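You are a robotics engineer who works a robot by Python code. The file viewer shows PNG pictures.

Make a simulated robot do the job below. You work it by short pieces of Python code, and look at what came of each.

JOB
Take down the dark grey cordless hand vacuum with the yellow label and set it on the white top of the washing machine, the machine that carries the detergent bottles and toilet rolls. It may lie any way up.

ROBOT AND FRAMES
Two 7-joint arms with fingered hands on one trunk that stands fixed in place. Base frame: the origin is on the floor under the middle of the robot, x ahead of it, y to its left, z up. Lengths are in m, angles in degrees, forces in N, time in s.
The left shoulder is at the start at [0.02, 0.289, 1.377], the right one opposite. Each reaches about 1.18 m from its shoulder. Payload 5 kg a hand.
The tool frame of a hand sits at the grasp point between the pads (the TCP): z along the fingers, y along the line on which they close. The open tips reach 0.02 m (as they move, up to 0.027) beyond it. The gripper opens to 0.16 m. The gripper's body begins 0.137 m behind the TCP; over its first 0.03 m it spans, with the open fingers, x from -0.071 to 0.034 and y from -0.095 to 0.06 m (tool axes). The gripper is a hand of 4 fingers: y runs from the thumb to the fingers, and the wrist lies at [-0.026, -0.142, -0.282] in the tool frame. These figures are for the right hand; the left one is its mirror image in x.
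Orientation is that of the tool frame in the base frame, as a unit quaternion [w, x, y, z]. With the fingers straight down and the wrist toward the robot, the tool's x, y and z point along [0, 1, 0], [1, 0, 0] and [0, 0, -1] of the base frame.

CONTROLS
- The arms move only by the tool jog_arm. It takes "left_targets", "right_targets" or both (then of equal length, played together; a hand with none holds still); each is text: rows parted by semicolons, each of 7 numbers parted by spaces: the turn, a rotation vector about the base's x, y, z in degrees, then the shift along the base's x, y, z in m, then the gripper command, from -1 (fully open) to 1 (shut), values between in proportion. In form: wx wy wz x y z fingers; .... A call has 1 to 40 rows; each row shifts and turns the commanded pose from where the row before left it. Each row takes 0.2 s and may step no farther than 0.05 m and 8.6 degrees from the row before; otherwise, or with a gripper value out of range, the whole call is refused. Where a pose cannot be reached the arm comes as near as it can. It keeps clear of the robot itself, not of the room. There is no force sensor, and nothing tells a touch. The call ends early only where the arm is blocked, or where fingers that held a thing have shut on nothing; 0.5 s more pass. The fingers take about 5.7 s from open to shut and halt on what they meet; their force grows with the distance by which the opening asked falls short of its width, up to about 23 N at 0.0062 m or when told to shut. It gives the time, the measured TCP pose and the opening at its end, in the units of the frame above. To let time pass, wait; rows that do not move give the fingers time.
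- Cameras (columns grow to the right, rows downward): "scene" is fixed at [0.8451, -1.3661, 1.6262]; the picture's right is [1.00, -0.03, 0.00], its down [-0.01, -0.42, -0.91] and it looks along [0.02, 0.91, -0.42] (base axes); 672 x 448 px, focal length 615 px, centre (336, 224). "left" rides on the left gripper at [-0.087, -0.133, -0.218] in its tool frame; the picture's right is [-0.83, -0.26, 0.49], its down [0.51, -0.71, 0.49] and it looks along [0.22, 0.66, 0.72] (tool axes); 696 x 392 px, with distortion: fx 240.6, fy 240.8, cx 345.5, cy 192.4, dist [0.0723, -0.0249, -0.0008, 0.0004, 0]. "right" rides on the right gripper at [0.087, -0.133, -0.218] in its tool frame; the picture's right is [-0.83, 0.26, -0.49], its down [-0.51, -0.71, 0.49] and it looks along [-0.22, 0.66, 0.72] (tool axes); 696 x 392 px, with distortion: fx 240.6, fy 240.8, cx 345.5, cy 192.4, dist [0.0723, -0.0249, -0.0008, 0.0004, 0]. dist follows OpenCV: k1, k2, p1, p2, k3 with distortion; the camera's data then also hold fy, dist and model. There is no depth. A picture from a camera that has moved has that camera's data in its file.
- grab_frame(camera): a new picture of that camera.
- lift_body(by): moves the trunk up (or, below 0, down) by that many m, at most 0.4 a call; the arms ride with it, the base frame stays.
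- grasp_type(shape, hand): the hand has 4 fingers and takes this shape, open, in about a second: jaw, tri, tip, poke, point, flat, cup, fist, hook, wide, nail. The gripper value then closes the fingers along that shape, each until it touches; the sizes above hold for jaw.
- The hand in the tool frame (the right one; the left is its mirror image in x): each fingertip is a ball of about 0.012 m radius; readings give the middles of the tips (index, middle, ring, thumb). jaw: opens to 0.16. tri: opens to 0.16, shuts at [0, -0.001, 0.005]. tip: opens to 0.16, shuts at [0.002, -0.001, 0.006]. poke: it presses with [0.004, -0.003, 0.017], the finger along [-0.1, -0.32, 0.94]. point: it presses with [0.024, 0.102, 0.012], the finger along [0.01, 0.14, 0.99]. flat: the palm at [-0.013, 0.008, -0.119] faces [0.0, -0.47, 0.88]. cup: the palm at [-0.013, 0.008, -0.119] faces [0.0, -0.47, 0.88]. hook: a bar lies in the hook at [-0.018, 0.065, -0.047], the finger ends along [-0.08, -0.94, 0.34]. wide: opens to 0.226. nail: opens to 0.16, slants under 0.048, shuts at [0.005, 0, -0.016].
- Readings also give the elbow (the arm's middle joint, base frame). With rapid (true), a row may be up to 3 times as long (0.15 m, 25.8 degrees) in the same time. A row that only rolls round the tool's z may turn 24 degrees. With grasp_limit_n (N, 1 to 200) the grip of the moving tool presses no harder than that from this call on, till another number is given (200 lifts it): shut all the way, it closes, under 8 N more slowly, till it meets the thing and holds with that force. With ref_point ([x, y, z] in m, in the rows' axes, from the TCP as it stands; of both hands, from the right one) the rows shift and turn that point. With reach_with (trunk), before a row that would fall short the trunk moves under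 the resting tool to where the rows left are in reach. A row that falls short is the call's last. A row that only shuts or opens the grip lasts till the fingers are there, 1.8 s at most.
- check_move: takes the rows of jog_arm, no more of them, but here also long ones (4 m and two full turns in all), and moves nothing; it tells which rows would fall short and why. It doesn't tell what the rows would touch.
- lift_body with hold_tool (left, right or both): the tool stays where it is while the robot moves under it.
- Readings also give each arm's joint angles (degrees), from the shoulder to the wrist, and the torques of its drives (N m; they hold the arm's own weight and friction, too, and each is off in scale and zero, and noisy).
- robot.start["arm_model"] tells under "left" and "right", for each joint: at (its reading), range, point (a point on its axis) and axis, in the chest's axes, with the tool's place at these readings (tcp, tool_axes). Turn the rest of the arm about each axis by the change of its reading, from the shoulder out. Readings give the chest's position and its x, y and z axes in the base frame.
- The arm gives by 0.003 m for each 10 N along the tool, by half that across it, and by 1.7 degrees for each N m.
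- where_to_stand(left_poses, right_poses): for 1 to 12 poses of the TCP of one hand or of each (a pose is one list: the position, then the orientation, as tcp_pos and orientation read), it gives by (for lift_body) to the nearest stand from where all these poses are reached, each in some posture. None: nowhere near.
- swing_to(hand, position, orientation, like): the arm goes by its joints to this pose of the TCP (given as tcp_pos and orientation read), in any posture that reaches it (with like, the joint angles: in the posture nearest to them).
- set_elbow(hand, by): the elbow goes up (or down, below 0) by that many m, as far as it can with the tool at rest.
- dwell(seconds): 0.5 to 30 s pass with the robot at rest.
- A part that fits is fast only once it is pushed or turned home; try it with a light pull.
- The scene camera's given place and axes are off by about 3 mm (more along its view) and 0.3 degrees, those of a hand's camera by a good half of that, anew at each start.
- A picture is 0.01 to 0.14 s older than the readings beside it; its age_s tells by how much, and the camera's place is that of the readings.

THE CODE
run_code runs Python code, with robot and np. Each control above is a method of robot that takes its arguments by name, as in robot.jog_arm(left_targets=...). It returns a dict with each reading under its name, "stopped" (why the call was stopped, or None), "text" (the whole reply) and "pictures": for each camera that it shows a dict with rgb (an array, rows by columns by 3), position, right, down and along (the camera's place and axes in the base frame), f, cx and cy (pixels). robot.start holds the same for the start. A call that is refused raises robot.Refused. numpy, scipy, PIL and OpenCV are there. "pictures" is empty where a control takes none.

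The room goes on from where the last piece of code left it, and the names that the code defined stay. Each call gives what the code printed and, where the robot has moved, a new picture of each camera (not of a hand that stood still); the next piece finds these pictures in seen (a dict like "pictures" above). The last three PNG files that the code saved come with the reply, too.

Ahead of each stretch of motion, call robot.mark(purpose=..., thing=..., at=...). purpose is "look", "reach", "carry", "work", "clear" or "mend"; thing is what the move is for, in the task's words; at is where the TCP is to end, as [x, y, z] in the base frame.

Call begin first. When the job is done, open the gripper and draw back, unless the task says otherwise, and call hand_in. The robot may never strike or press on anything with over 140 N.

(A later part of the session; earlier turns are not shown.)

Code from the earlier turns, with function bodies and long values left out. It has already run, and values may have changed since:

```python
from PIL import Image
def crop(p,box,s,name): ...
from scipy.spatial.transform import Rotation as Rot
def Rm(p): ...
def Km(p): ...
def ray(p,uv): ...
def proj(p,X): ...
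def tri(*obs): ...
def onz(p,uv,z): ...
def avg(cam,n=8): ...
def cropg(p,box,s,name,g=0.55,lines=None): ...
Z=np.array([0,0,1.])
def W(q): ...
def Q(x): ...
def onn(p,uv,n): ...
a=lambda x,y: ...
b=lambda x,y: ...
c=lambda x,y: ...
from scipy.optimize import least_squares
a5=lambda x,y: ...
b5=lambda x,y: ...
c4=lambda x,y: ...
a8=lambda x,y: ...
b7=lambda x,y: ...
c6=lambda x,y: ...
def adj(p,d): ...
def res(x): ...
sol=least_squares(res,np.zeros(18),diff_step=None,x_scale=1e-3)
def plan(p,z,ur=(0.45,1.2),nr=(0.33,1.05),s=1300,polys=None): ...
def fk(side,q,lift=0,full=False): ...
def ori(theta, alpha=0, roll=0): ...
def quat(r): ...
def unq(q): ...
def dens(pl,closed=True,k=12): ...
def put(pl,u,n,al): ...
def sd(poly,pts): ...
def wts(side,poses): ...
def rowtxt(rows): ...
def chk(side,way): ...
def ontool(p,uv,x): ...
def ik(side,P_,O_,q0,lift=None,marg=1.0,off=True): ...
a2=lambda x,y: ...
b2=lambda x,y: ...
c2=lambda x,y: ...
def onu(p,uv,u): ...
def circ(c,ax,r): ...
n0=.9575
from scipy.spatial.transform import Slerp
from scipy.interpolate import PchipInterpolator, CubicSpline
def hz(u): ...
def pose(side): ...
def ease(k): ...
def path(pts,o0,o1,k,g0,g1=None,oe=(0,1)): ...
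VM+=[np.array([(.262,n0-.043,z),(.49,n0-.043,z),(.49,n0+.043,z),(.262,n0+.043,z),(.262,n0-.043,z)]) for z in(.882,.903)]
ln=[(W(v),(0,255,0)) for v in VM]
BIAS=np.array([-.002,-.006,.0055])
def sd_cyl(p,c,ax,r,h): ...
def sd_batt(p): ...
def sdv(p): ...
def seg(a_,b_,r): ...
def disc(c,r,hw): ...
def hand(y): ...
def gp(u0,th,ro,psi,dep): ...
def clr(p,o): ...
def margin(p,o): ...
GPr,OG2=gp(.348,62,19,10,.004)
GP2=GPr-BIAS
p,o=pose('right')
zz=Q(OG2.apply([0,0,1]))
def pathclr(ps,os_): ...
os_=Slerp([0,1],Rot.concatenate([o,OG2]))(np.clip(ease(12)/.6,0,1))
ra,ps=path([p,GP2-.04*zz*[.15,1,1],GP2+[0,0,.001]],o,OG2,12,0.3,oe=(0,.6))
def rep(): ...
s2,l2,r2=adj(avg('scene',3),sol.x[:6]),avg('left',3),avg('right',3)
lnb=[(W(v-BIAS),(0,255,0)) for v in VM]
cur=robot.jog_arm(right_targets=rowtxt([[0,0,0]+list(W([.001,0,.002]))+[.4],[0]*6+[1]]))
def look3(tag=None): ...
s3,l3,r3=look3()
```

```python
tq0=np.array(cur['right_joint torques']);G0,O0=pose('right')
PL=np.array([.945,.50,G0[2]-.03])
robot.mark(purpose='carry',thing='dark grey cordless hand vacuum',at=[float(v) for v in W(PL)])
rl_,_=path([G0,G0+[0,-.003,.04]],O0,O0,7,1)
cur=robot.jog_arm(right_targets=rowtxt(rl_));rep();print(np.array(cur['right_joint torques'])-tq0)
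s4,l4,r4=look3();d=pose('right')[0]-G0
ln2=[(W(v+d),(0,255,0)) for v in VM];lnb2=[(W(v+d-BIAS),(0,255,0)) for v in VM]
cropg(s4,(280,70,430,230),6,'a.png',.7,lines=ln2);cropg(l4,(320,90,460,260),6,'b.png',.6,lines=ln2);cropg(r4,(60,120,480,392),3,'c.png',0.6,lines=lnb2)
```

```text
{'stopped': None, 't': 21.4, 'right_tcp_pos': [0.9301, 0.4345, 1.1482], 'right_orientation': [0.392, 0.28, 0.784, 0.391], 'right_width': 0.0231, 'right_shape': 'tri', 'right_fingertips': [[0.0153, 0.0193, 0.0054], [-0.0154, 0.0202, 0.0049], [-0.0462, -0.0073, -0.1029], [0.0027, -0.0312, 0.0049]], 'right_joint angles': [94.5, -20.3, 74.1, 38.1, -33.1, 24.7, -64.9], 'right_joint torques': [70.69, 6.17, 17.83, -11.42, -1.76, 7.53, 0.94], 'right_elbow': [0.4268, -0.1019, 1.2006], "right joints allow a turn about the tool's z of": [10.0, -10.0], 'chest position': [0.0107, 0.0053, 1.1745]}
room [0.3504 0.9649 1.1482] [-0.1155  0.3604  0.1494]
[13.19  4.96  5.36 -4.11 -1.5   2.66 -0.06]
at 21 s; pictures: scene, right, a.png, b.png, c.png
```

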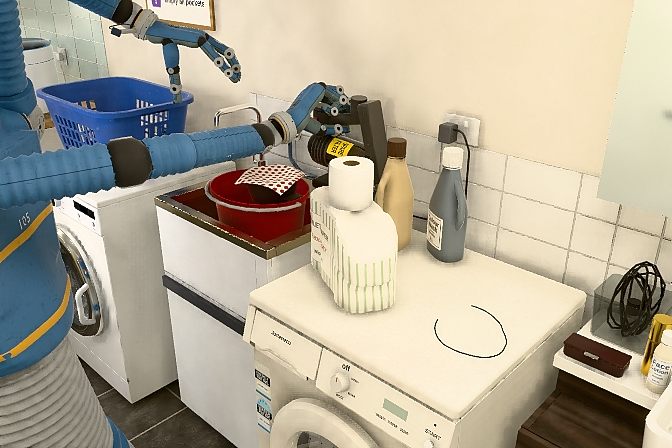

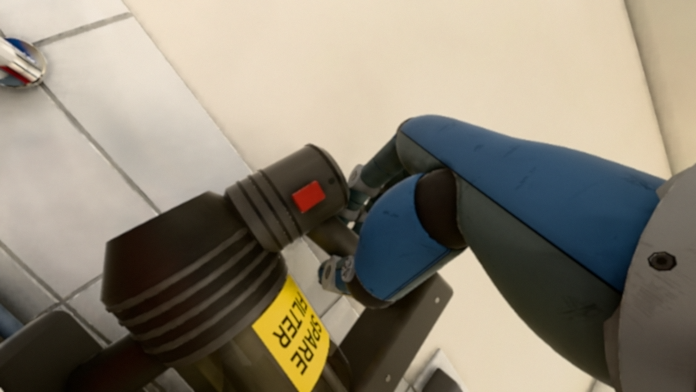

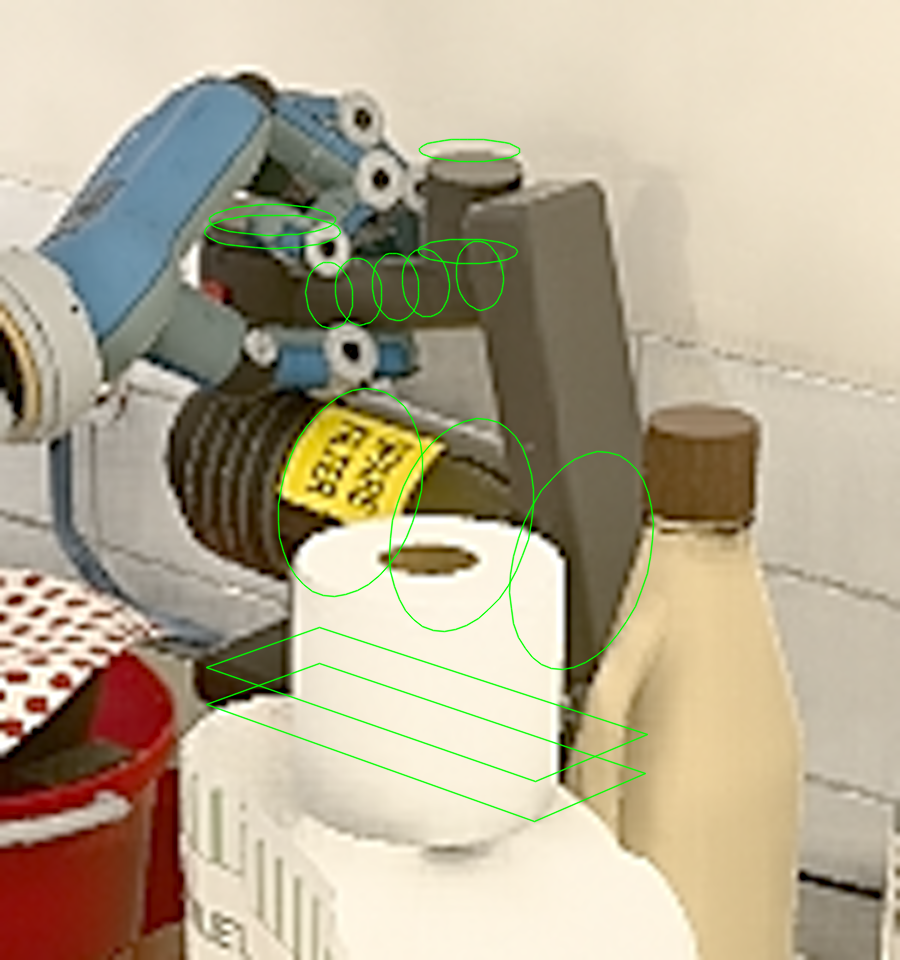

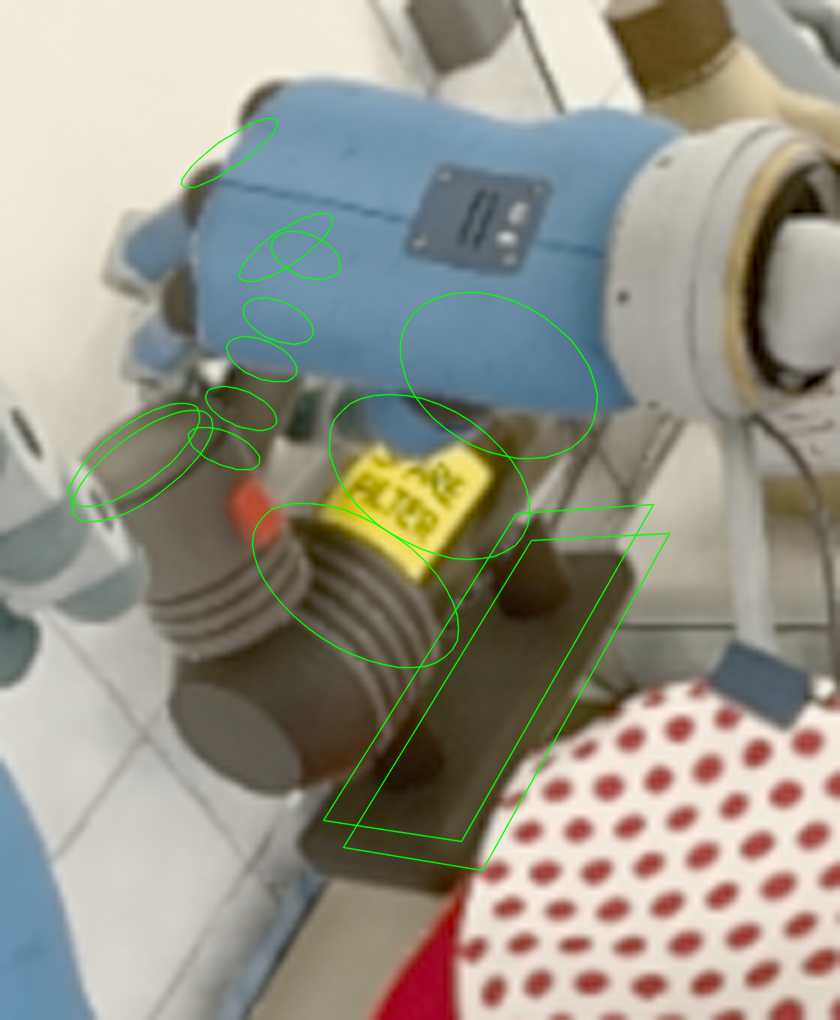

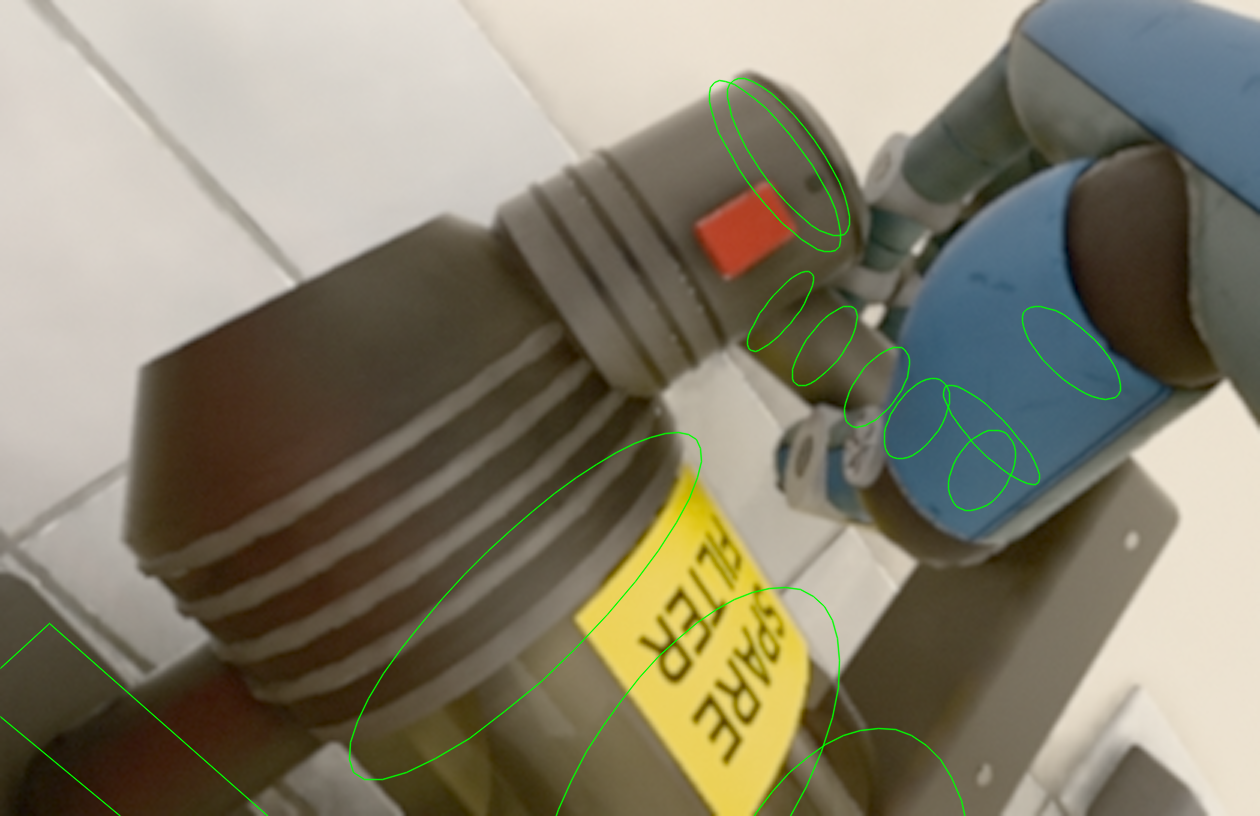

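```python
F=dict(lab1=(.3259,.9446,1.0554),lab2=(.4024,.946,1.0553),lab3=(.4028,.9055,1.0201),lab4=(.3265,.9078,1.0165),red=(.2715,.9159,1.0981),screw1=(.4439,.9266,1.1636),screw2=(.4679,.9267,1.0781),knob=(.4018,.9579,1.191))
H0=np.array([.348,n0,hz(.348)])
def px(box,s): return lambda x,y:(box[0]+x/s-.5,box[1]+y/s-.5)
def fitv(obs,x0):
    def f(x):
        r=Rot.from_rotvec(x[:3]);return np.concatenate([proj(p,W(r.apply(np.array(F[k])-H0)+x[3:]))[0]-uv for p,k,uv in obs])
    s=least_squares(f,x0);return s.x,np.abs(s.fun).max()
g=px((140,120),4);o2=[(r2,k,g(*v)) for k,v in dict(lab1=(617,622),lab4=(497,825),lab2=(800,850),red=(674,303),screw1=(1204,669),screw2=(1046,997)).items()]
x2,e=fitv(o2,np.r_[0,0,0,H0]);print(np.degrees(x2[:3]),x2[3:],e)
g=px((60,120),3);o4=[(r4,k,g(*v)) for k,v in dict(lab1=(686,465),lab4=(574,620),lab2=(806,650),red=(745,230),screw1=(1132,540),screw2=(984,774)).items()]
x4,e=fitv(o4,np.r_[0,0,0,H0]);print(np.degrees(x4[:3]),x4[3:],e)
Rv=Rot.from_rotvec(x4[:3])*Rot.from_rotvec(x2[:3]).inv();print('sag',Rv.as_rotvec(degrees=True))
p,o=pose('right')
OPl=Rot.from_rotvec(-Z*np.radians(2))*Rot.from_rotvec(W(Rv.as_rotvec())).inv()*o
HOV=np.array([.955,.498,1.125])
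rc,ps=path([p,[.35,.935,1.25],[.37,.80,1.365],[.47,.60,1.435],[.70,.48,1.42],[.91,.488,1.30],[.952,.497,1.19],HOV],o,OPl,40,1,oe=(.25,.9))
print(np.linalg.norm(rc[:,3:6],axis=1).round(3))
```

```text
[-1.4209 -0.1977 -0.8342] [0.35   0.9607 1.1064] 2.303871120466283
[1.6949 4.0467 1.3712] [0.3508 0.9553 1.143 ] 2.087206617669551
sag [3.1423 4.2491 2.1578]
[0.002 0.006 0.01  0.014 0.017 0.02  0.022 0.024 0.028 0.033 0.037 0.039
 0.038 0.041 0.046 0.048 0.047 0.043 0.042 0.049 0.052 0.051 0.048 0.042
 0.044 0.046 0.046 0.042 0.037 0.03  0.031 0.031 0.028 0.023 0.019 0.016
 0.013 0.009 0.006 0.002]
at 21 s; pictures: none, as the robot has not moved
```

```python
def path2(pts,o0,o1,k,g0,g1=None,oe=(0,1),ramp=8):
    pts=np.array(pts,float);d=np.r_[0,np.cumsum(np.linalg.norm(np.diff(pts,axis=0),axis=1))];d/=d[-1]
    fine=CubicSpline(d,pts,bc_type='natural')(np.linspace(0,1,600));al=np.r_[0,np.cumsum(np.linalg.norm(np.diff(fine,axis=0),axis=1))];al/=al[-1]
    i=np.arange(k)+.5;v=np.sin(np.pi/2*np.clip(np.minimum(i,k-i)/ramp,0,1));s=np.r_[0,np.cumsum(v)];s/=s[-1]
    ps=np.c_[[np.interp(s,al,fine[:,j]) for j in range(3)]].T
    w=np.clip((s-oe[0])/(oe[1]-oe[0]),0,1);os_=Slerp([0,1],Rot.concatenate([o0,o1]))(np.clip(w*w*(3-2*w),0,1));g=np.linspace(g0,g0 if g1 is None else g1,k+1)
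    return np.array([list((os_[i+1]*os_[i].inv()).as_rotvec(degrees=True))+list(W(ps[i+1]-ps[i]))+[g[i+1]] for i in range(k)]),ps
rc,ps=path2([p,[.349,.94,1.25],[.365,.80,1.375],[.47,.60,1.44],[.70,.48,1.425],[.91,.488,1.30],[.952,.497,1.19],HOV],o,OPl,40,1,oe=(.2,.95))
print(np.c_[ps[1:],np.linalg.norm(rc[:,3:6],axis=1)].round(3))
print(robot.check_move(right_targets=rowtxt(rc))['text'])
t=rc.copy();t[-1,5]-=.06;print(robot.check_move(right_targets=rowtxt(t))['text'])
```

```text
[[0.35  0.964 1.152 0.004]
 [0.35  0.963 1.162 0.01 ]
 [0.35  0.96  1.179 0.017]
 [0.349 0.956 1.201 0.023]
 [0.349 0.949 1.228 0.028]
 [0.349 0.936 1.258 0.032]
 [0.35  0.917 1.286 0.035]
 [0.351 0.892 1.313 0.036]
 [0.354 0.865 1.336 0.036]
 [0.358 0.835 1.356 0.036]
 [0.364 0.804 1.373 0.036]
 [0.372 0.772 1.388 0.036]
 [0.383 0.74  1.402 0.036]
 [0.397 0.709 1.413 0.036]
 [0.413 0.678 1.423 0.036]
 [0.431 0.648 1.431 0.036]
 [0.453 0.619 1.437 0.036]
 [0.477 0.593 1.441 0.036]
 [0.504 0.569 1.444 0.036]
 [0.533 0.547 1.445 0.036]
 [0.563 0.528 1.445 0.036]
 [0.596 0.512 1.443 0.036]
 [0.629 0.498 1.439 0.036]
 [0.663 0.488 1.433 0.036]
 [0.697 0.48  1.426 0.036]
 [0.732 0.476 1.416 0.036]
 [0.766 0.474 1.404 0.036]
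 [0.799 0.475 1.389 0.036]
 [0.831 0.477 1.372 0.036]
 [0.86  0.48  1.352 0.036]
 [0.887 0.484 1.328 0.036]
 [0.91  0.488 1.3   0.036]
 [0.928 0.492 1.269 0.036]
 [0.941 0.494 1.237 0.035]
 [0.949 0.496 1.207 0.032]
 [0.953 0.497 1.179 0.028]
 [0.955 0.498 1.156 0.023]
 [0.955 0.498 1.139 0.017]
 [0.955 0.498 1.129 0.01 ]
 [0.955 0.498 1.125 0.004]]
every row is in reach
right fingertips at the last pose, as now bent (base frame): [[1.029, -0.3, 1.13], [1.042, -0.322, 1.146], [0.959, -0.393, 1.183], [1.026, -0.339, 1.097]]
every row is in reach
right fingertips at the last pose, as now bent (base frame): [[1.029, -0.3, 1.07], [1.042, -0.322, 1.086], [0.959, -0.393, 1.123], [1.026, -0.339, 1.037]]
at 21 s; pictures: scene
```

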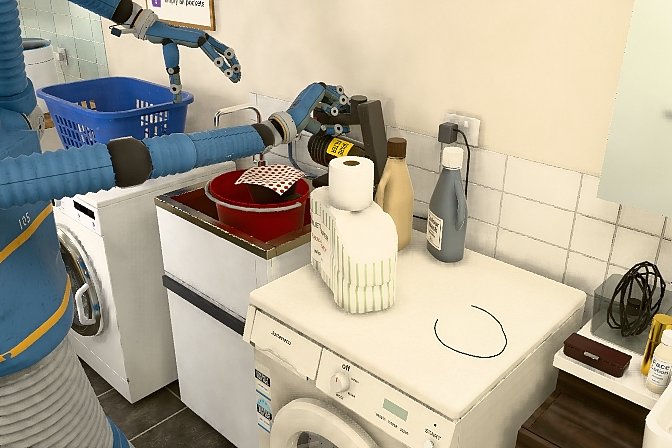

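```python
robot.mark(purpose='carry',thing='dark grey cordless hand vacuum',at=[float(v) for v in W([.955,.498,1.08])])
cur=robot.jog_arm(right_targets=rowtxt(rc));rep()
s5,l5,r5=look3()
cropg(s5,(290,150,600,448),4,'a.png',.7);cropg(r5,(0,100,480,392),3,'c.png',0.6)
Image.fromarray(plan(s5,0.852)).save('b.png')
```

```text
{'stopped': None, 't': 30.1, 'right_tcp_pos': [1.0268, -0.3271, 1.1238], 'right_orientation': [0.422, 0.287, 0.789, 0.342], 'right_width': 0.0241, 'right_shape': 'tri', 'right_fingertips': [[0.0165, 0.0195, 0.0056], [-0.0145, 0.0217, 0.0054], [-0.0462, -0.0073, -0.1029], [0.0003, -0.0307, 0.0038]], 'right_joint angles': [78.6, 44.9, 108.6, 60.7, -2.3, -23.4, -125.7], 'right_joint torques': [73.44, 6.82, 29.63, 7.5, 4.26, -0.56, 0.79], 'right_elbow': [0.3543, -0.581, 1.1221], "right joints allow a turn about the tool's z of": [240.0, -60.0], 'chest position': [0.0089, -0.0006, 1.1756]}
room [0.9574 0.4948 1.1238] [-5.382  -0.2143 -3.8848]
at 30 s; pictures: scene, right, a.png, c.png, b.png
```

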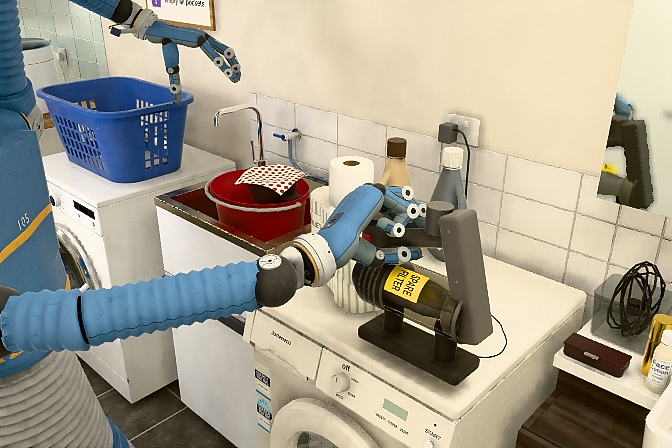

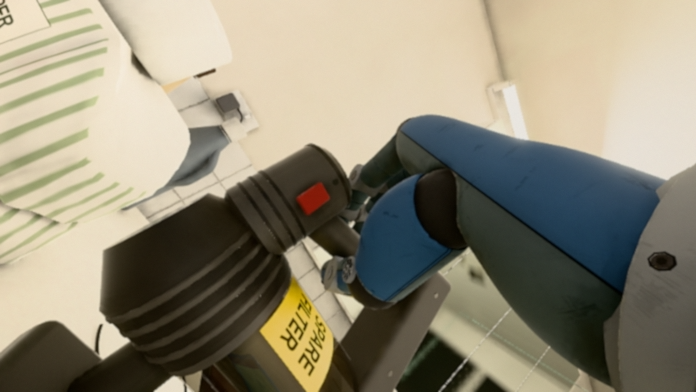

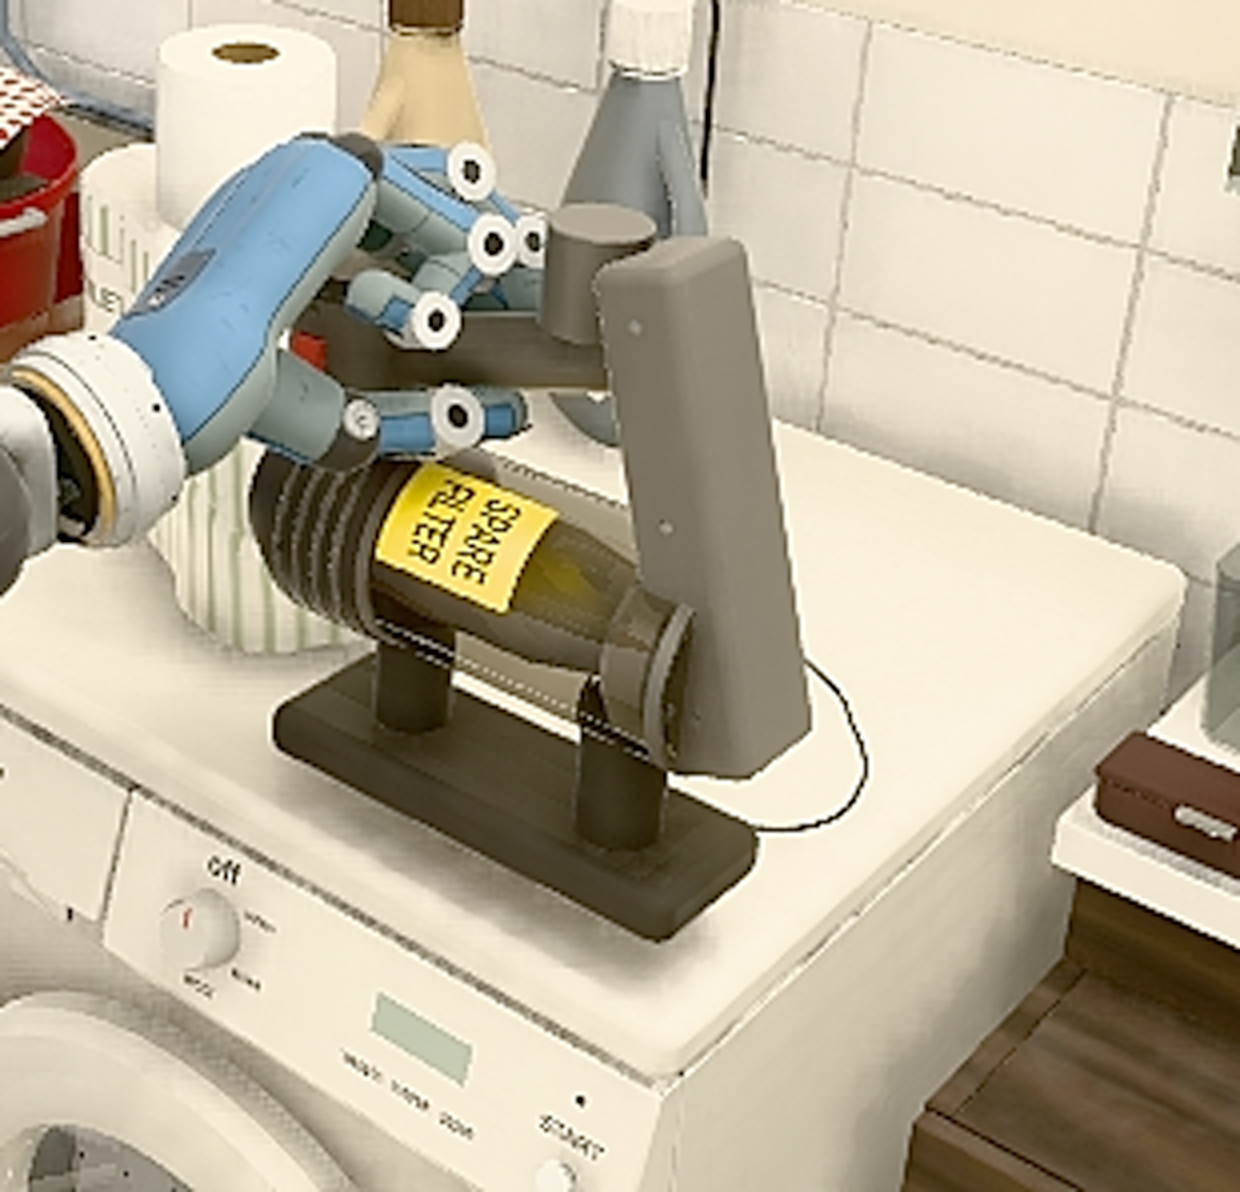

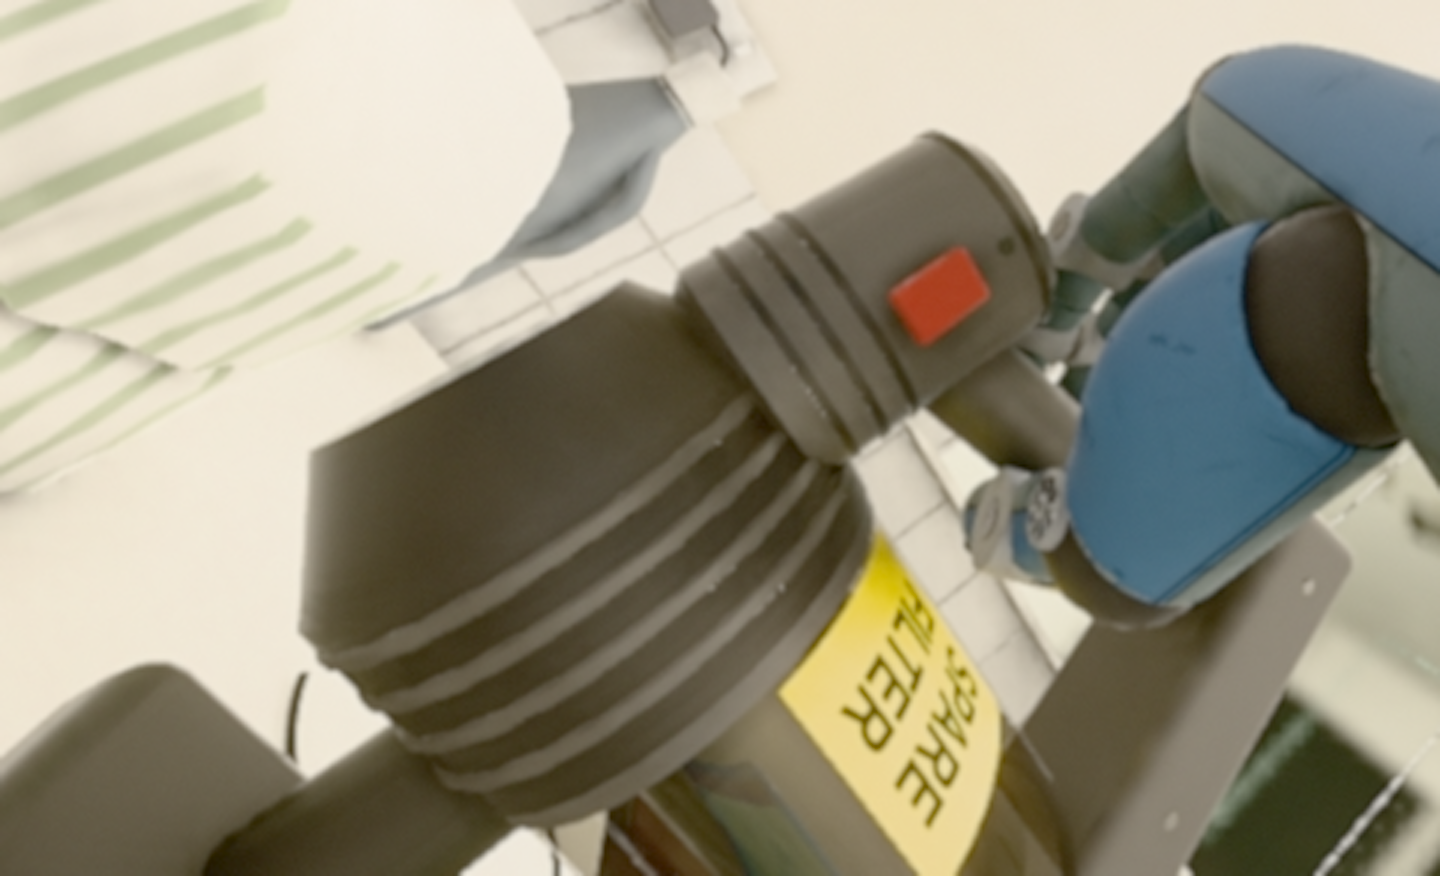

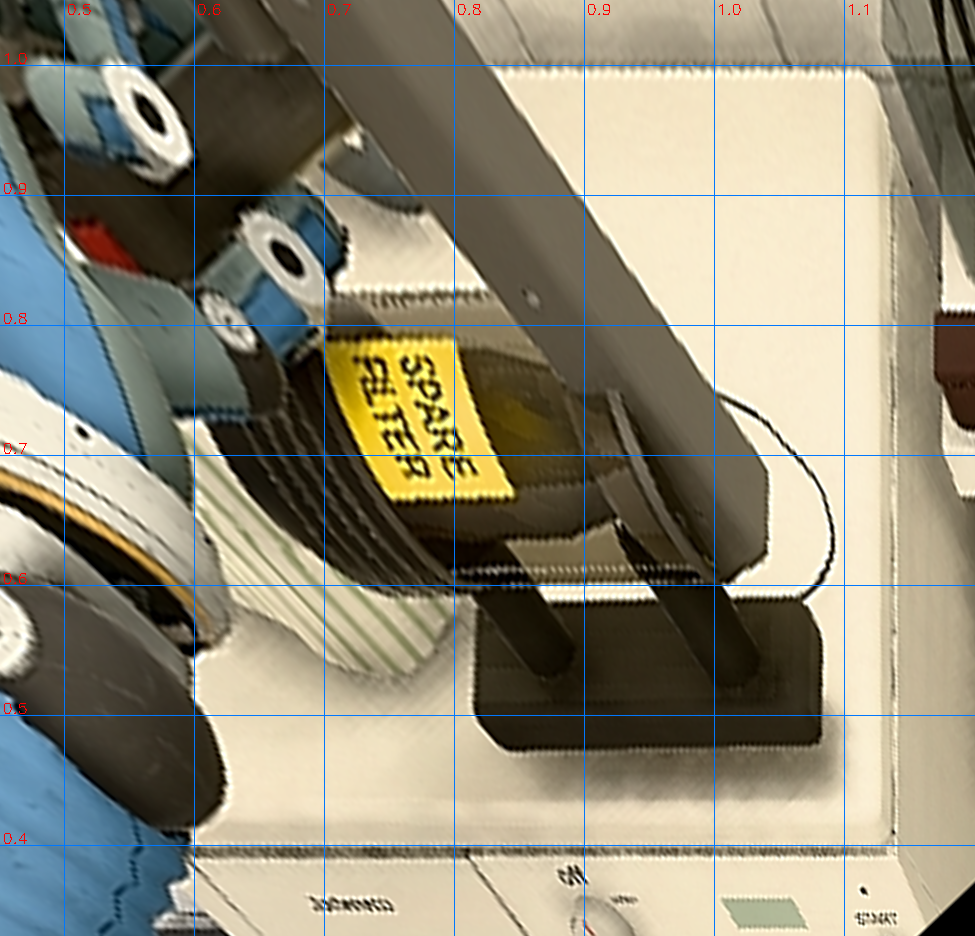

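```python
g=px((0,100),3);o5=[(r5,k,g(*v)) for k,v in dict(lab1=(878,530),lab4=(779,692),lab2=(997,710),red=(941,296),screw1=(1309,585),screw2=(1172,821)).items()]
g=px((290,150),4);o5s=[(s5,k,g(*v)) for k,v in dict(lab1=(427,462),lab4=(374,555),lab2=(558,514),lab3=(507,613),screw1=(636,327),screw2=(666,528),knob=(602,224)).items()]
corn=np.array([(.262,n0-.043,.88),(.49,n0-.043,.88),(.49,n0+.043,.88),(.262,n0+.043,.88)])
for ob in(o5,o5s,o5+o5s):
    x5,e=fitv(ob,np.r_[0,0,0,HOV]);print(np.degrees(x5[:3]),x5[3:],e);print(Rot.from_rotvec(x5[:3]).apply(corn-H0)+x5[3:])
ln5=[(W(Rot.from_rotvec(x5[:3]).apply(v-H0)+x5[3:]),(0,255,0)) for v in VM]
cropg(s5,(330,180,520,410),5,'a.png',.7,lines=ln5)
```

```text
[-4.067  -0.961  -0.7422] [0.9577 0.4855 1.1193] 1.9600790593335091
[[0.8749 0.427  0.8876]
 [1.1029 0.4242 0.8915]
 [1.104  0.51   0.8854]
 [0.8761 0.5128 0.8815]]
[-3.0885 -1.1351  0.0344] [0.963  0.4741 1.1306] 1.0599781848557086
[[0.8817 0.4185 0.8977]
 [1.1096 0.4187 0.9022]
 [1.1096 0.5046 0.8976]
 [0.8817 0.5044 0.8931]]
[-3.8167 -1.2977 -0.4646] [0.9569 0.4851 1.1201] 3.0385713733791704
[[0.8758 0.4273 0.8876]
 [1.1037 0.4256 0.8928]
 [1.1045 0.5114 0.8871]
 [0.8766 0.5131 0.8819]]
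at 30 s; pictures: a.png
```

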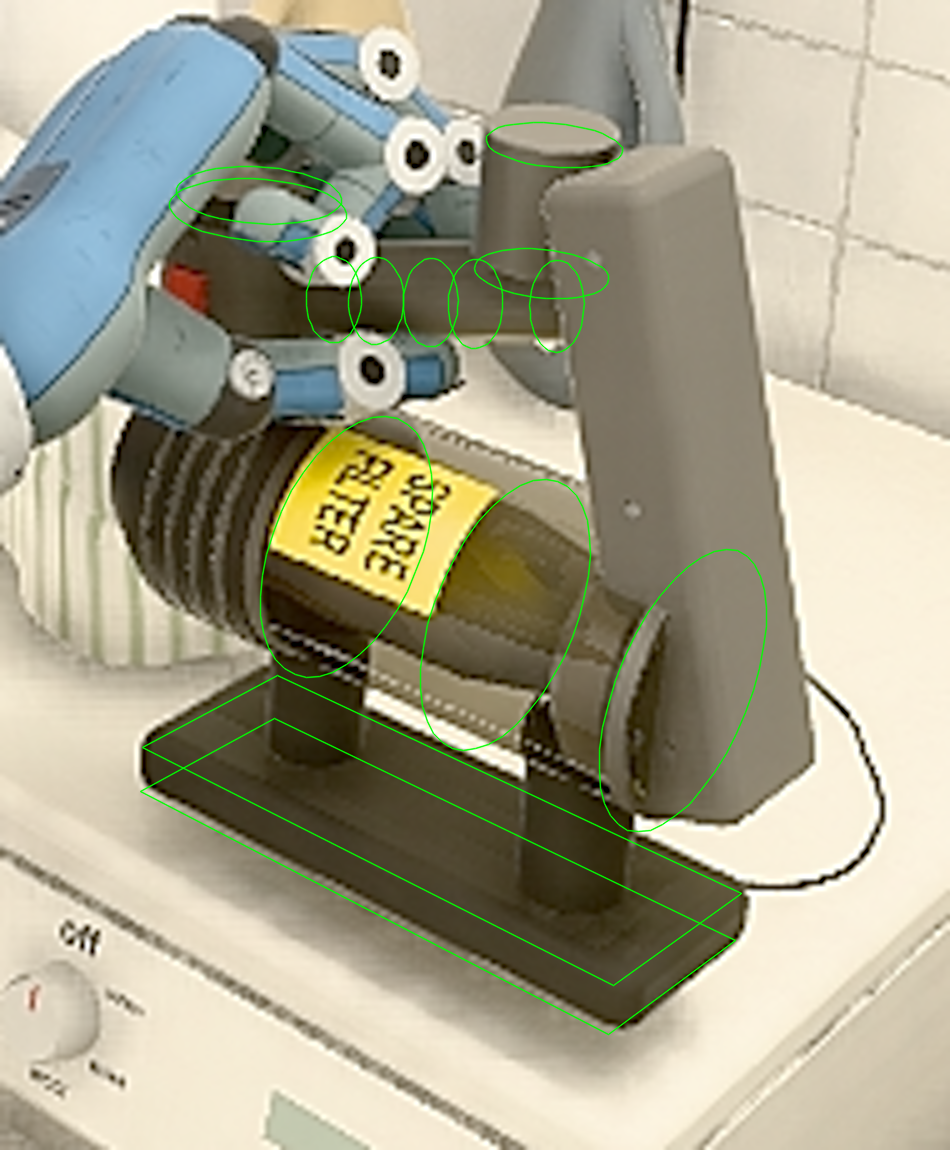

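```python
p,o=pose('right');tq1=np.array(cur['right_joint torques'])
PL=p+[-.012,.014,-.042];OD=Rot.from_rotvec(W(np.radians([2.7,.8,0])))*o
rd,ps=path([p,p+[-.0115,.0135,-.024],PL],o,OD,12,1,oe=(0,.65))
r=robot.check_move(right_targets=rowtxt(rd));print(r['text'])
if 'every row' in r['text']:
    robot.mark(purpose='carry',thing='dark grey cordless hand vacuum',at=[float(v) for v in W(PL)])
    cur=robot.jog_arm(right_targets=rowtxt(rd));rep();print(np.array(cur['right_joint torques'])-tq1)
    s6,l6,r6=look3()
    cropg(s6,(290,150,600,448),4,'a.png',.7);cropg(r6,(0,100,480,392),3,'c.png',0.6)
```

```text
every row is in reach
right fingertips at the last pose, as now bent (base frame): [[1.03, -0.281, 1.089], [1.045, -0.303, 1.105], [0.96, -0.377, 1.136], [1.029, -0.321, 1.056]]
{'stopped': None, 't': 32.9, 'right_tcp_pos': [1.0269, -0.3092, 1.0897], 'right_orientation': [0.427, 0.295, 0.774, 0.364], 'right_width': 0.0229, 'right_shape': 'tri', 'right_fingertips': [[0.015, 0.0204, 0.0068], [-0.0157, 0.0227, 0.0067], [-0.0462, -0.0073, -0.1029], [-0.0005, -0.0294, 0.0037]], 'right_joint angles': [71.0, 42.4, 116.3, 60.7, 0.4, -23.4, -133.1], 'right_joint torques': [60.99, 5.31, 20.56, 9.91, 2.77, -1.95, 0.56], 'right_elbow': [0.3572, -0.5686, 1.078], "right joints allow a turn about the tool's z of": [30.0, -110.0], 'chest position': [0.0075, -0.0021, 1.1764]}
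room [0.9448 0.5075 1.0897] [-2.5312 -1.6876 -4.3102]
[-12.45  -1.51  -9.07   2.41  -1.49  -1.39  -0.23]
at 33 s; pictures: scene, right, a.png, c.png
```

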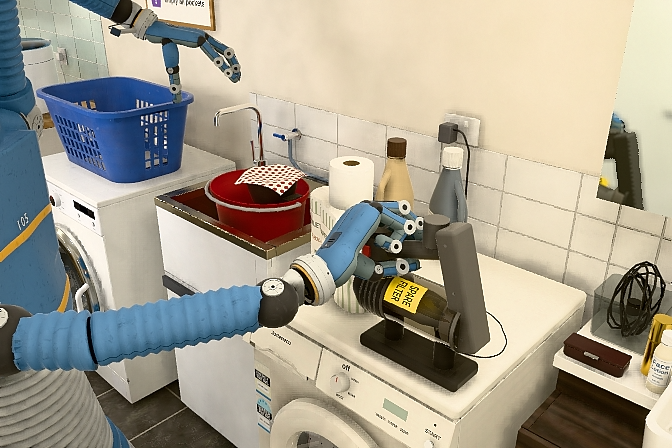

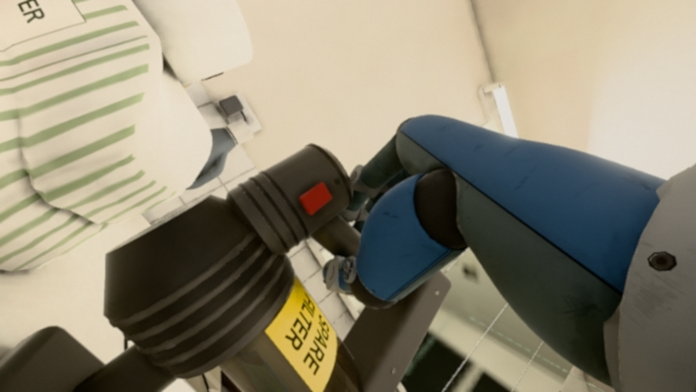

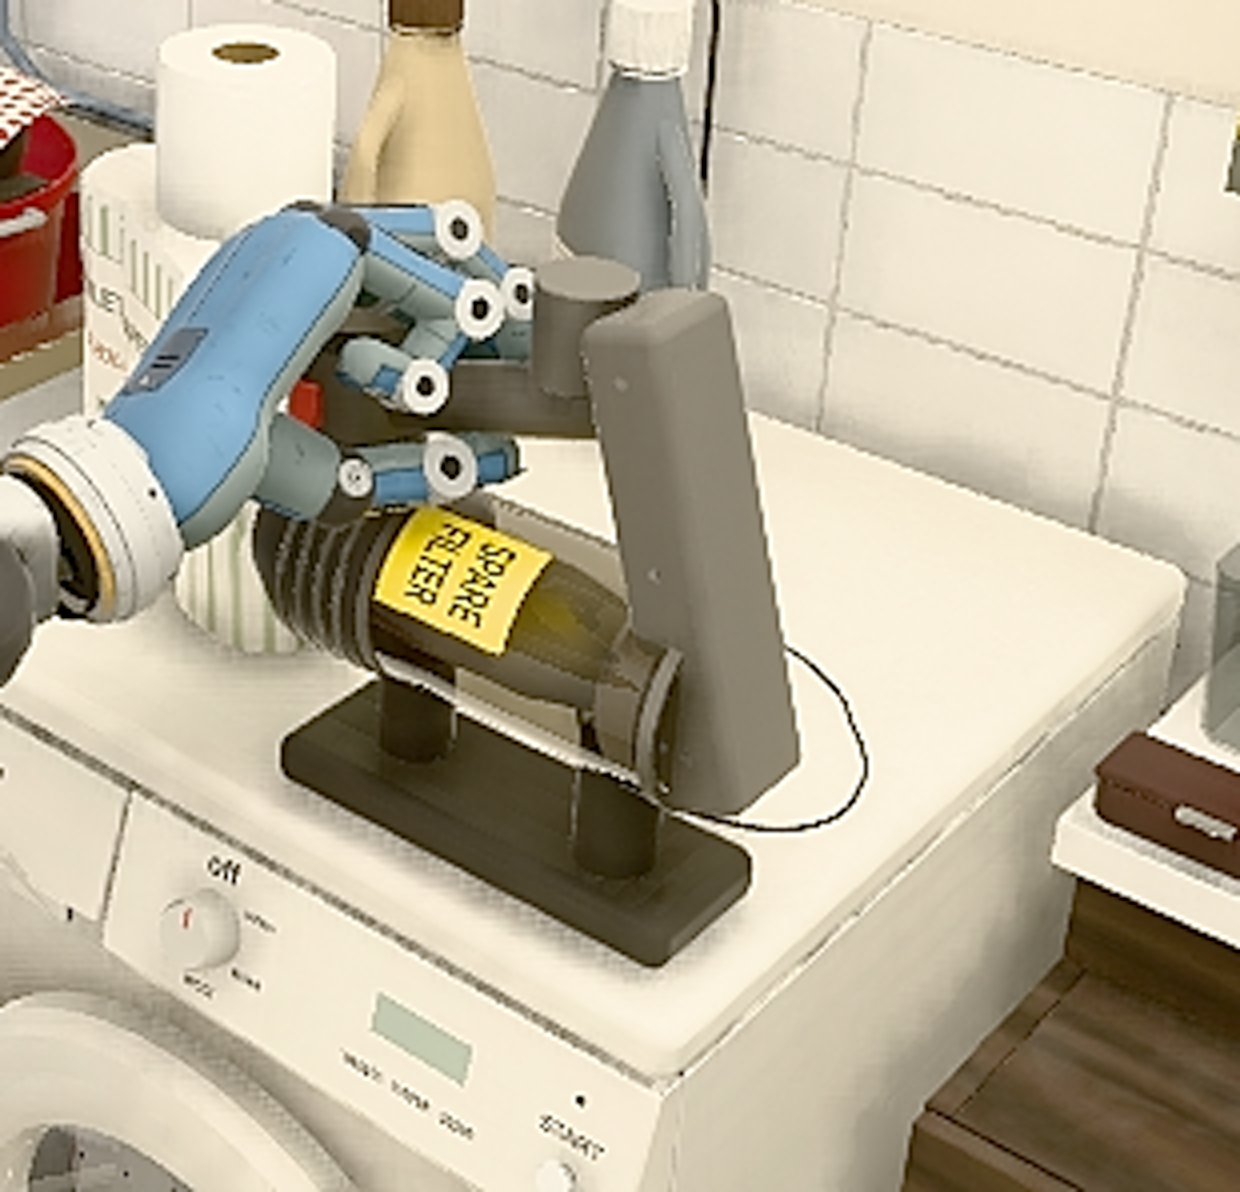

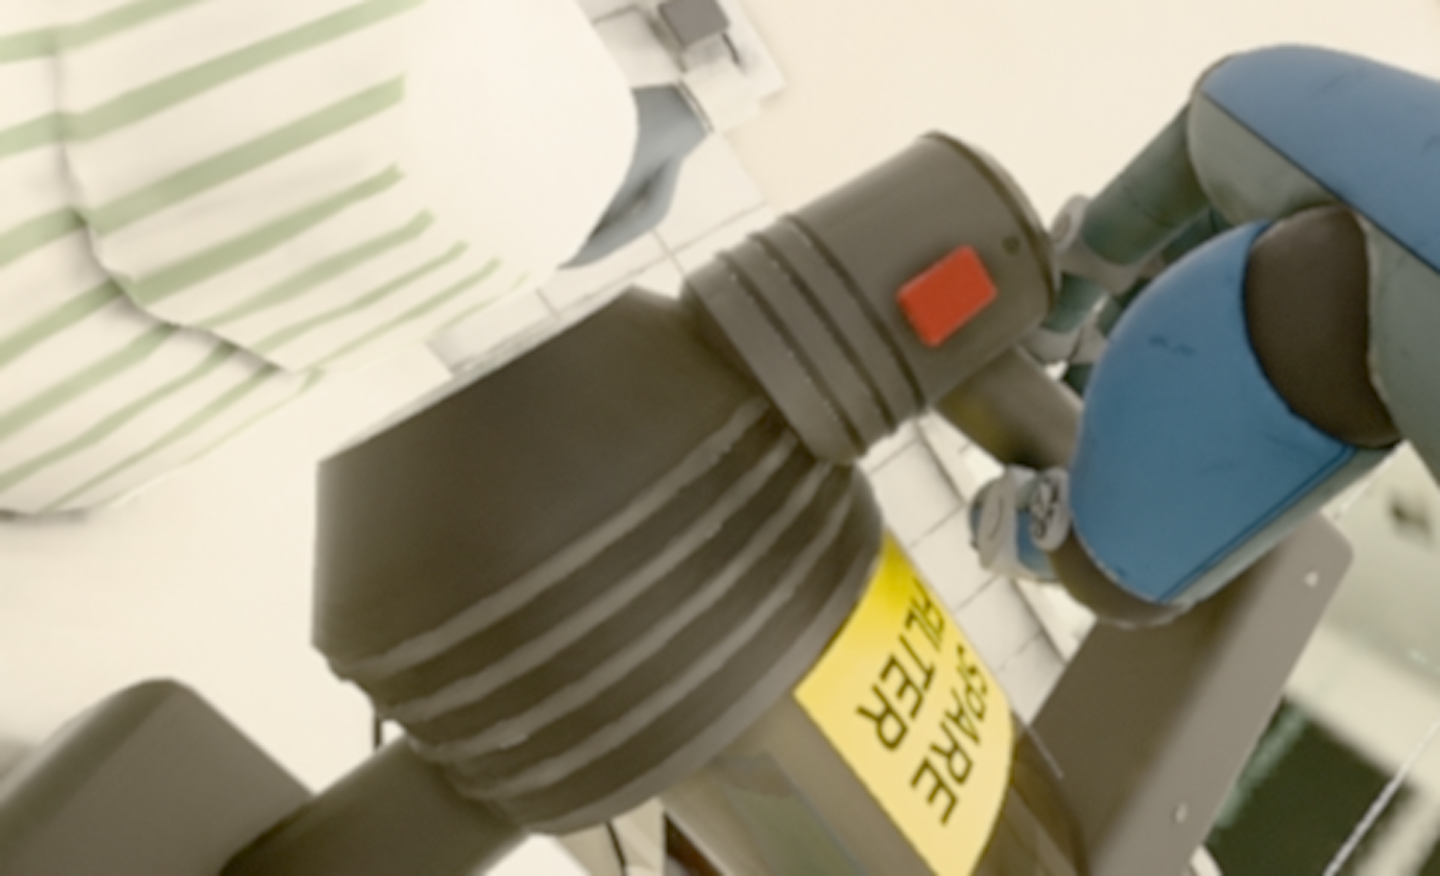

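```python
g=px((0,100),3);o6=[(r6,k,g(*v)) for k,v in dict(lab1=(887,533),lab4=(794,693),lab2=(1009,712),red=(947,296),screw1=(1312,579),screw2=(1180,812)).items()]
g=px((290,150),4);o6s=[(s6,k,g(*v)) for k,v in dict(lab1=(419,507),lab4=(373,597),lab2=(553,556),lab3=(501,655),screw1=(621,384),screw2=(655,575),knob=(587,277)).items()]
for ob in(o6s,o6):
    x6,e=fitv(ob,np.r_[0,0,0,HOV]);print(np.degrees(x6[:3]),x6[3:],e);print(Rot.from_rotvec(x6[:3]).apply(corn-H0)+x6[3:])
Rv=Rot.from_rotvec(x6[:3])*Rot.from_rotvec(x2[:3]).inv();print(Rv.as_rotvec(degrees=True))
p,o=pose('right');zz=Q(o.apply([0,0,1]));print(zz,'handle in tool',o.inv().apply(W(x6[3:]-p)))
def outclr(ps,y):
    h=hand(y);out={}
    for k in h:
        v=[]
        for p_ in ps:
            X=Rv.inv().apply(Q(o.apply(h[k][:,:3]))+p_-x6[3:])+H0
            v.append((np.minimum(sdv(X),sd_cyl(X,(.36,n0,hz(.36)),(1,0,.283),.0165,.07))-h[k][:,3]).min())
        out[k]=round(float(min(v)),4)
    return out
for f in(.3,.6,1):
    print(f,outclr([p-t*zz*[f,1,1] for t in np.linspace(0,.1,21)],.041),outclr([p-[0,0,.004]-t*zz*[f,1,1] for t in np.linspace(0,.1,21)],.041))
```

```text
[-0.9045 -0.9711  0.7691] [0.9521 0.4839 1.099 ] 1.2073616131194171
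[[0.8706 0.4361 0.8643]
 [1.0986 0.4392 0.8682]
 [1.0974 0.5251 0.8668]
 [0.8695 0.522  0.863 ]]
[-1.9496 -0.7307 -0.82  ] [0.947  0.4996 1.0865] 3.0146115916938925
[[0.8633 0.4498 0.8531]
 [1.0913 0.4466 0.856 ]
 [1.0926 0.5326 0.8531]
 [0.8646 0.5358 0.8501]]
[-0.5326 -0.529   0.0198]
[ 0.3986  0.8388 -0.3709] handle in tool [-0.0023 -0.0072 -0.0045]
0.3 {'index': 0.0127, 'middle': 0.0197, 'ring': 0.0097, 'thumb': 0.005} {'index': 0.0096, 'middle': 0.0162, 'ring': 0.0098, 'thumb': 0.0081}
0.6 {'index': 0.0107, 'middle': 0.02, 'ring': 0.0097, 'thumb': 0.0048} {'index': 0.0075, 'middle': 0.0166, 'ring': 0.0098, 'thumb': 0.0081}
1 {'index': 0.0083, 'middle': 0.0204, 'ring': 0.0097, 'thumb': 0.0044} {'index': 0.0048, 'middle': 0.017, 'ring': 0.0098, 'thumb': 0.0077}
at 33 s; pictures: none, as the robot has not moved
```

```python
END=p-.18*zz*[.4,1,1]
rb,ps=path([p,END],o,o,12,.275)
rb[6:,6]=np.linspace(.2,-.15,6)
rows=np.r_[[[0]*6+[.275]],rb]
r=robot.check_move(right_targets=rowtxt(rows));print(r['text'])
if 'every row' in r['text']:
    robot.mark(purpose='clear',thing='dark grey cordless hand vacuum',at=[float(v) for v in W(END)])
    cur=robot.jog_arm(right_targets=rowtxt(rows));rep()
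    s7,l7,r7=look3()
    cropg(s7,(190,90,620,448),3,'a.png',.8);cropg(l7,(0,0,696,392),2,'c.png',0.8)
    Image.fromarray(plan(s7,0.852)).save('b.png')
```

```text
every row is in reach
right fingertips at the last pose, as now bent (base frame): [[0.904, -0.367, 1.156], [0.918, -0.389, 1.172], [0.833, -0.463, 1.203], [0.902, -0.408, 1.125]]
{'stopped': None, 't': 38.0, 'right_tcp_pos': [0.901, -0.3949, 1.1489], 'right_orientation': [0.428, 0.292, 0.776, 0.361], 'right_width': 0.0901, 'right_shape': 'tri', 'right_fingertips': [[0.0148, 0.0573, 0.0068], [-0.0152, 0.0582, 0.0068], [-0.045, -0.0112, -0.0877], [-0.0003, -0.0588, 0.0046]], 'right_joint angles': [69.2, 63.3, 117.1, 84.1, 2.9, -19.1, -127.6], 'right_joint torques': [47.6, 10.13, 25.2, 2.76, 2.65, 0.04, 1.1], 'right_elbow': [0.2379, -0.674, 1.111], "right joints allow a turn about the tool's z of": [30.0, -150.0], 'chest position': [0.0063, -0.0019, 1.1754]}
room [0.9163 0.3579 1.1489] [-3.0577 -1.7253 -4.1579]
at 38 s; pictures: scene, right, a.png, c.png, b.png
```

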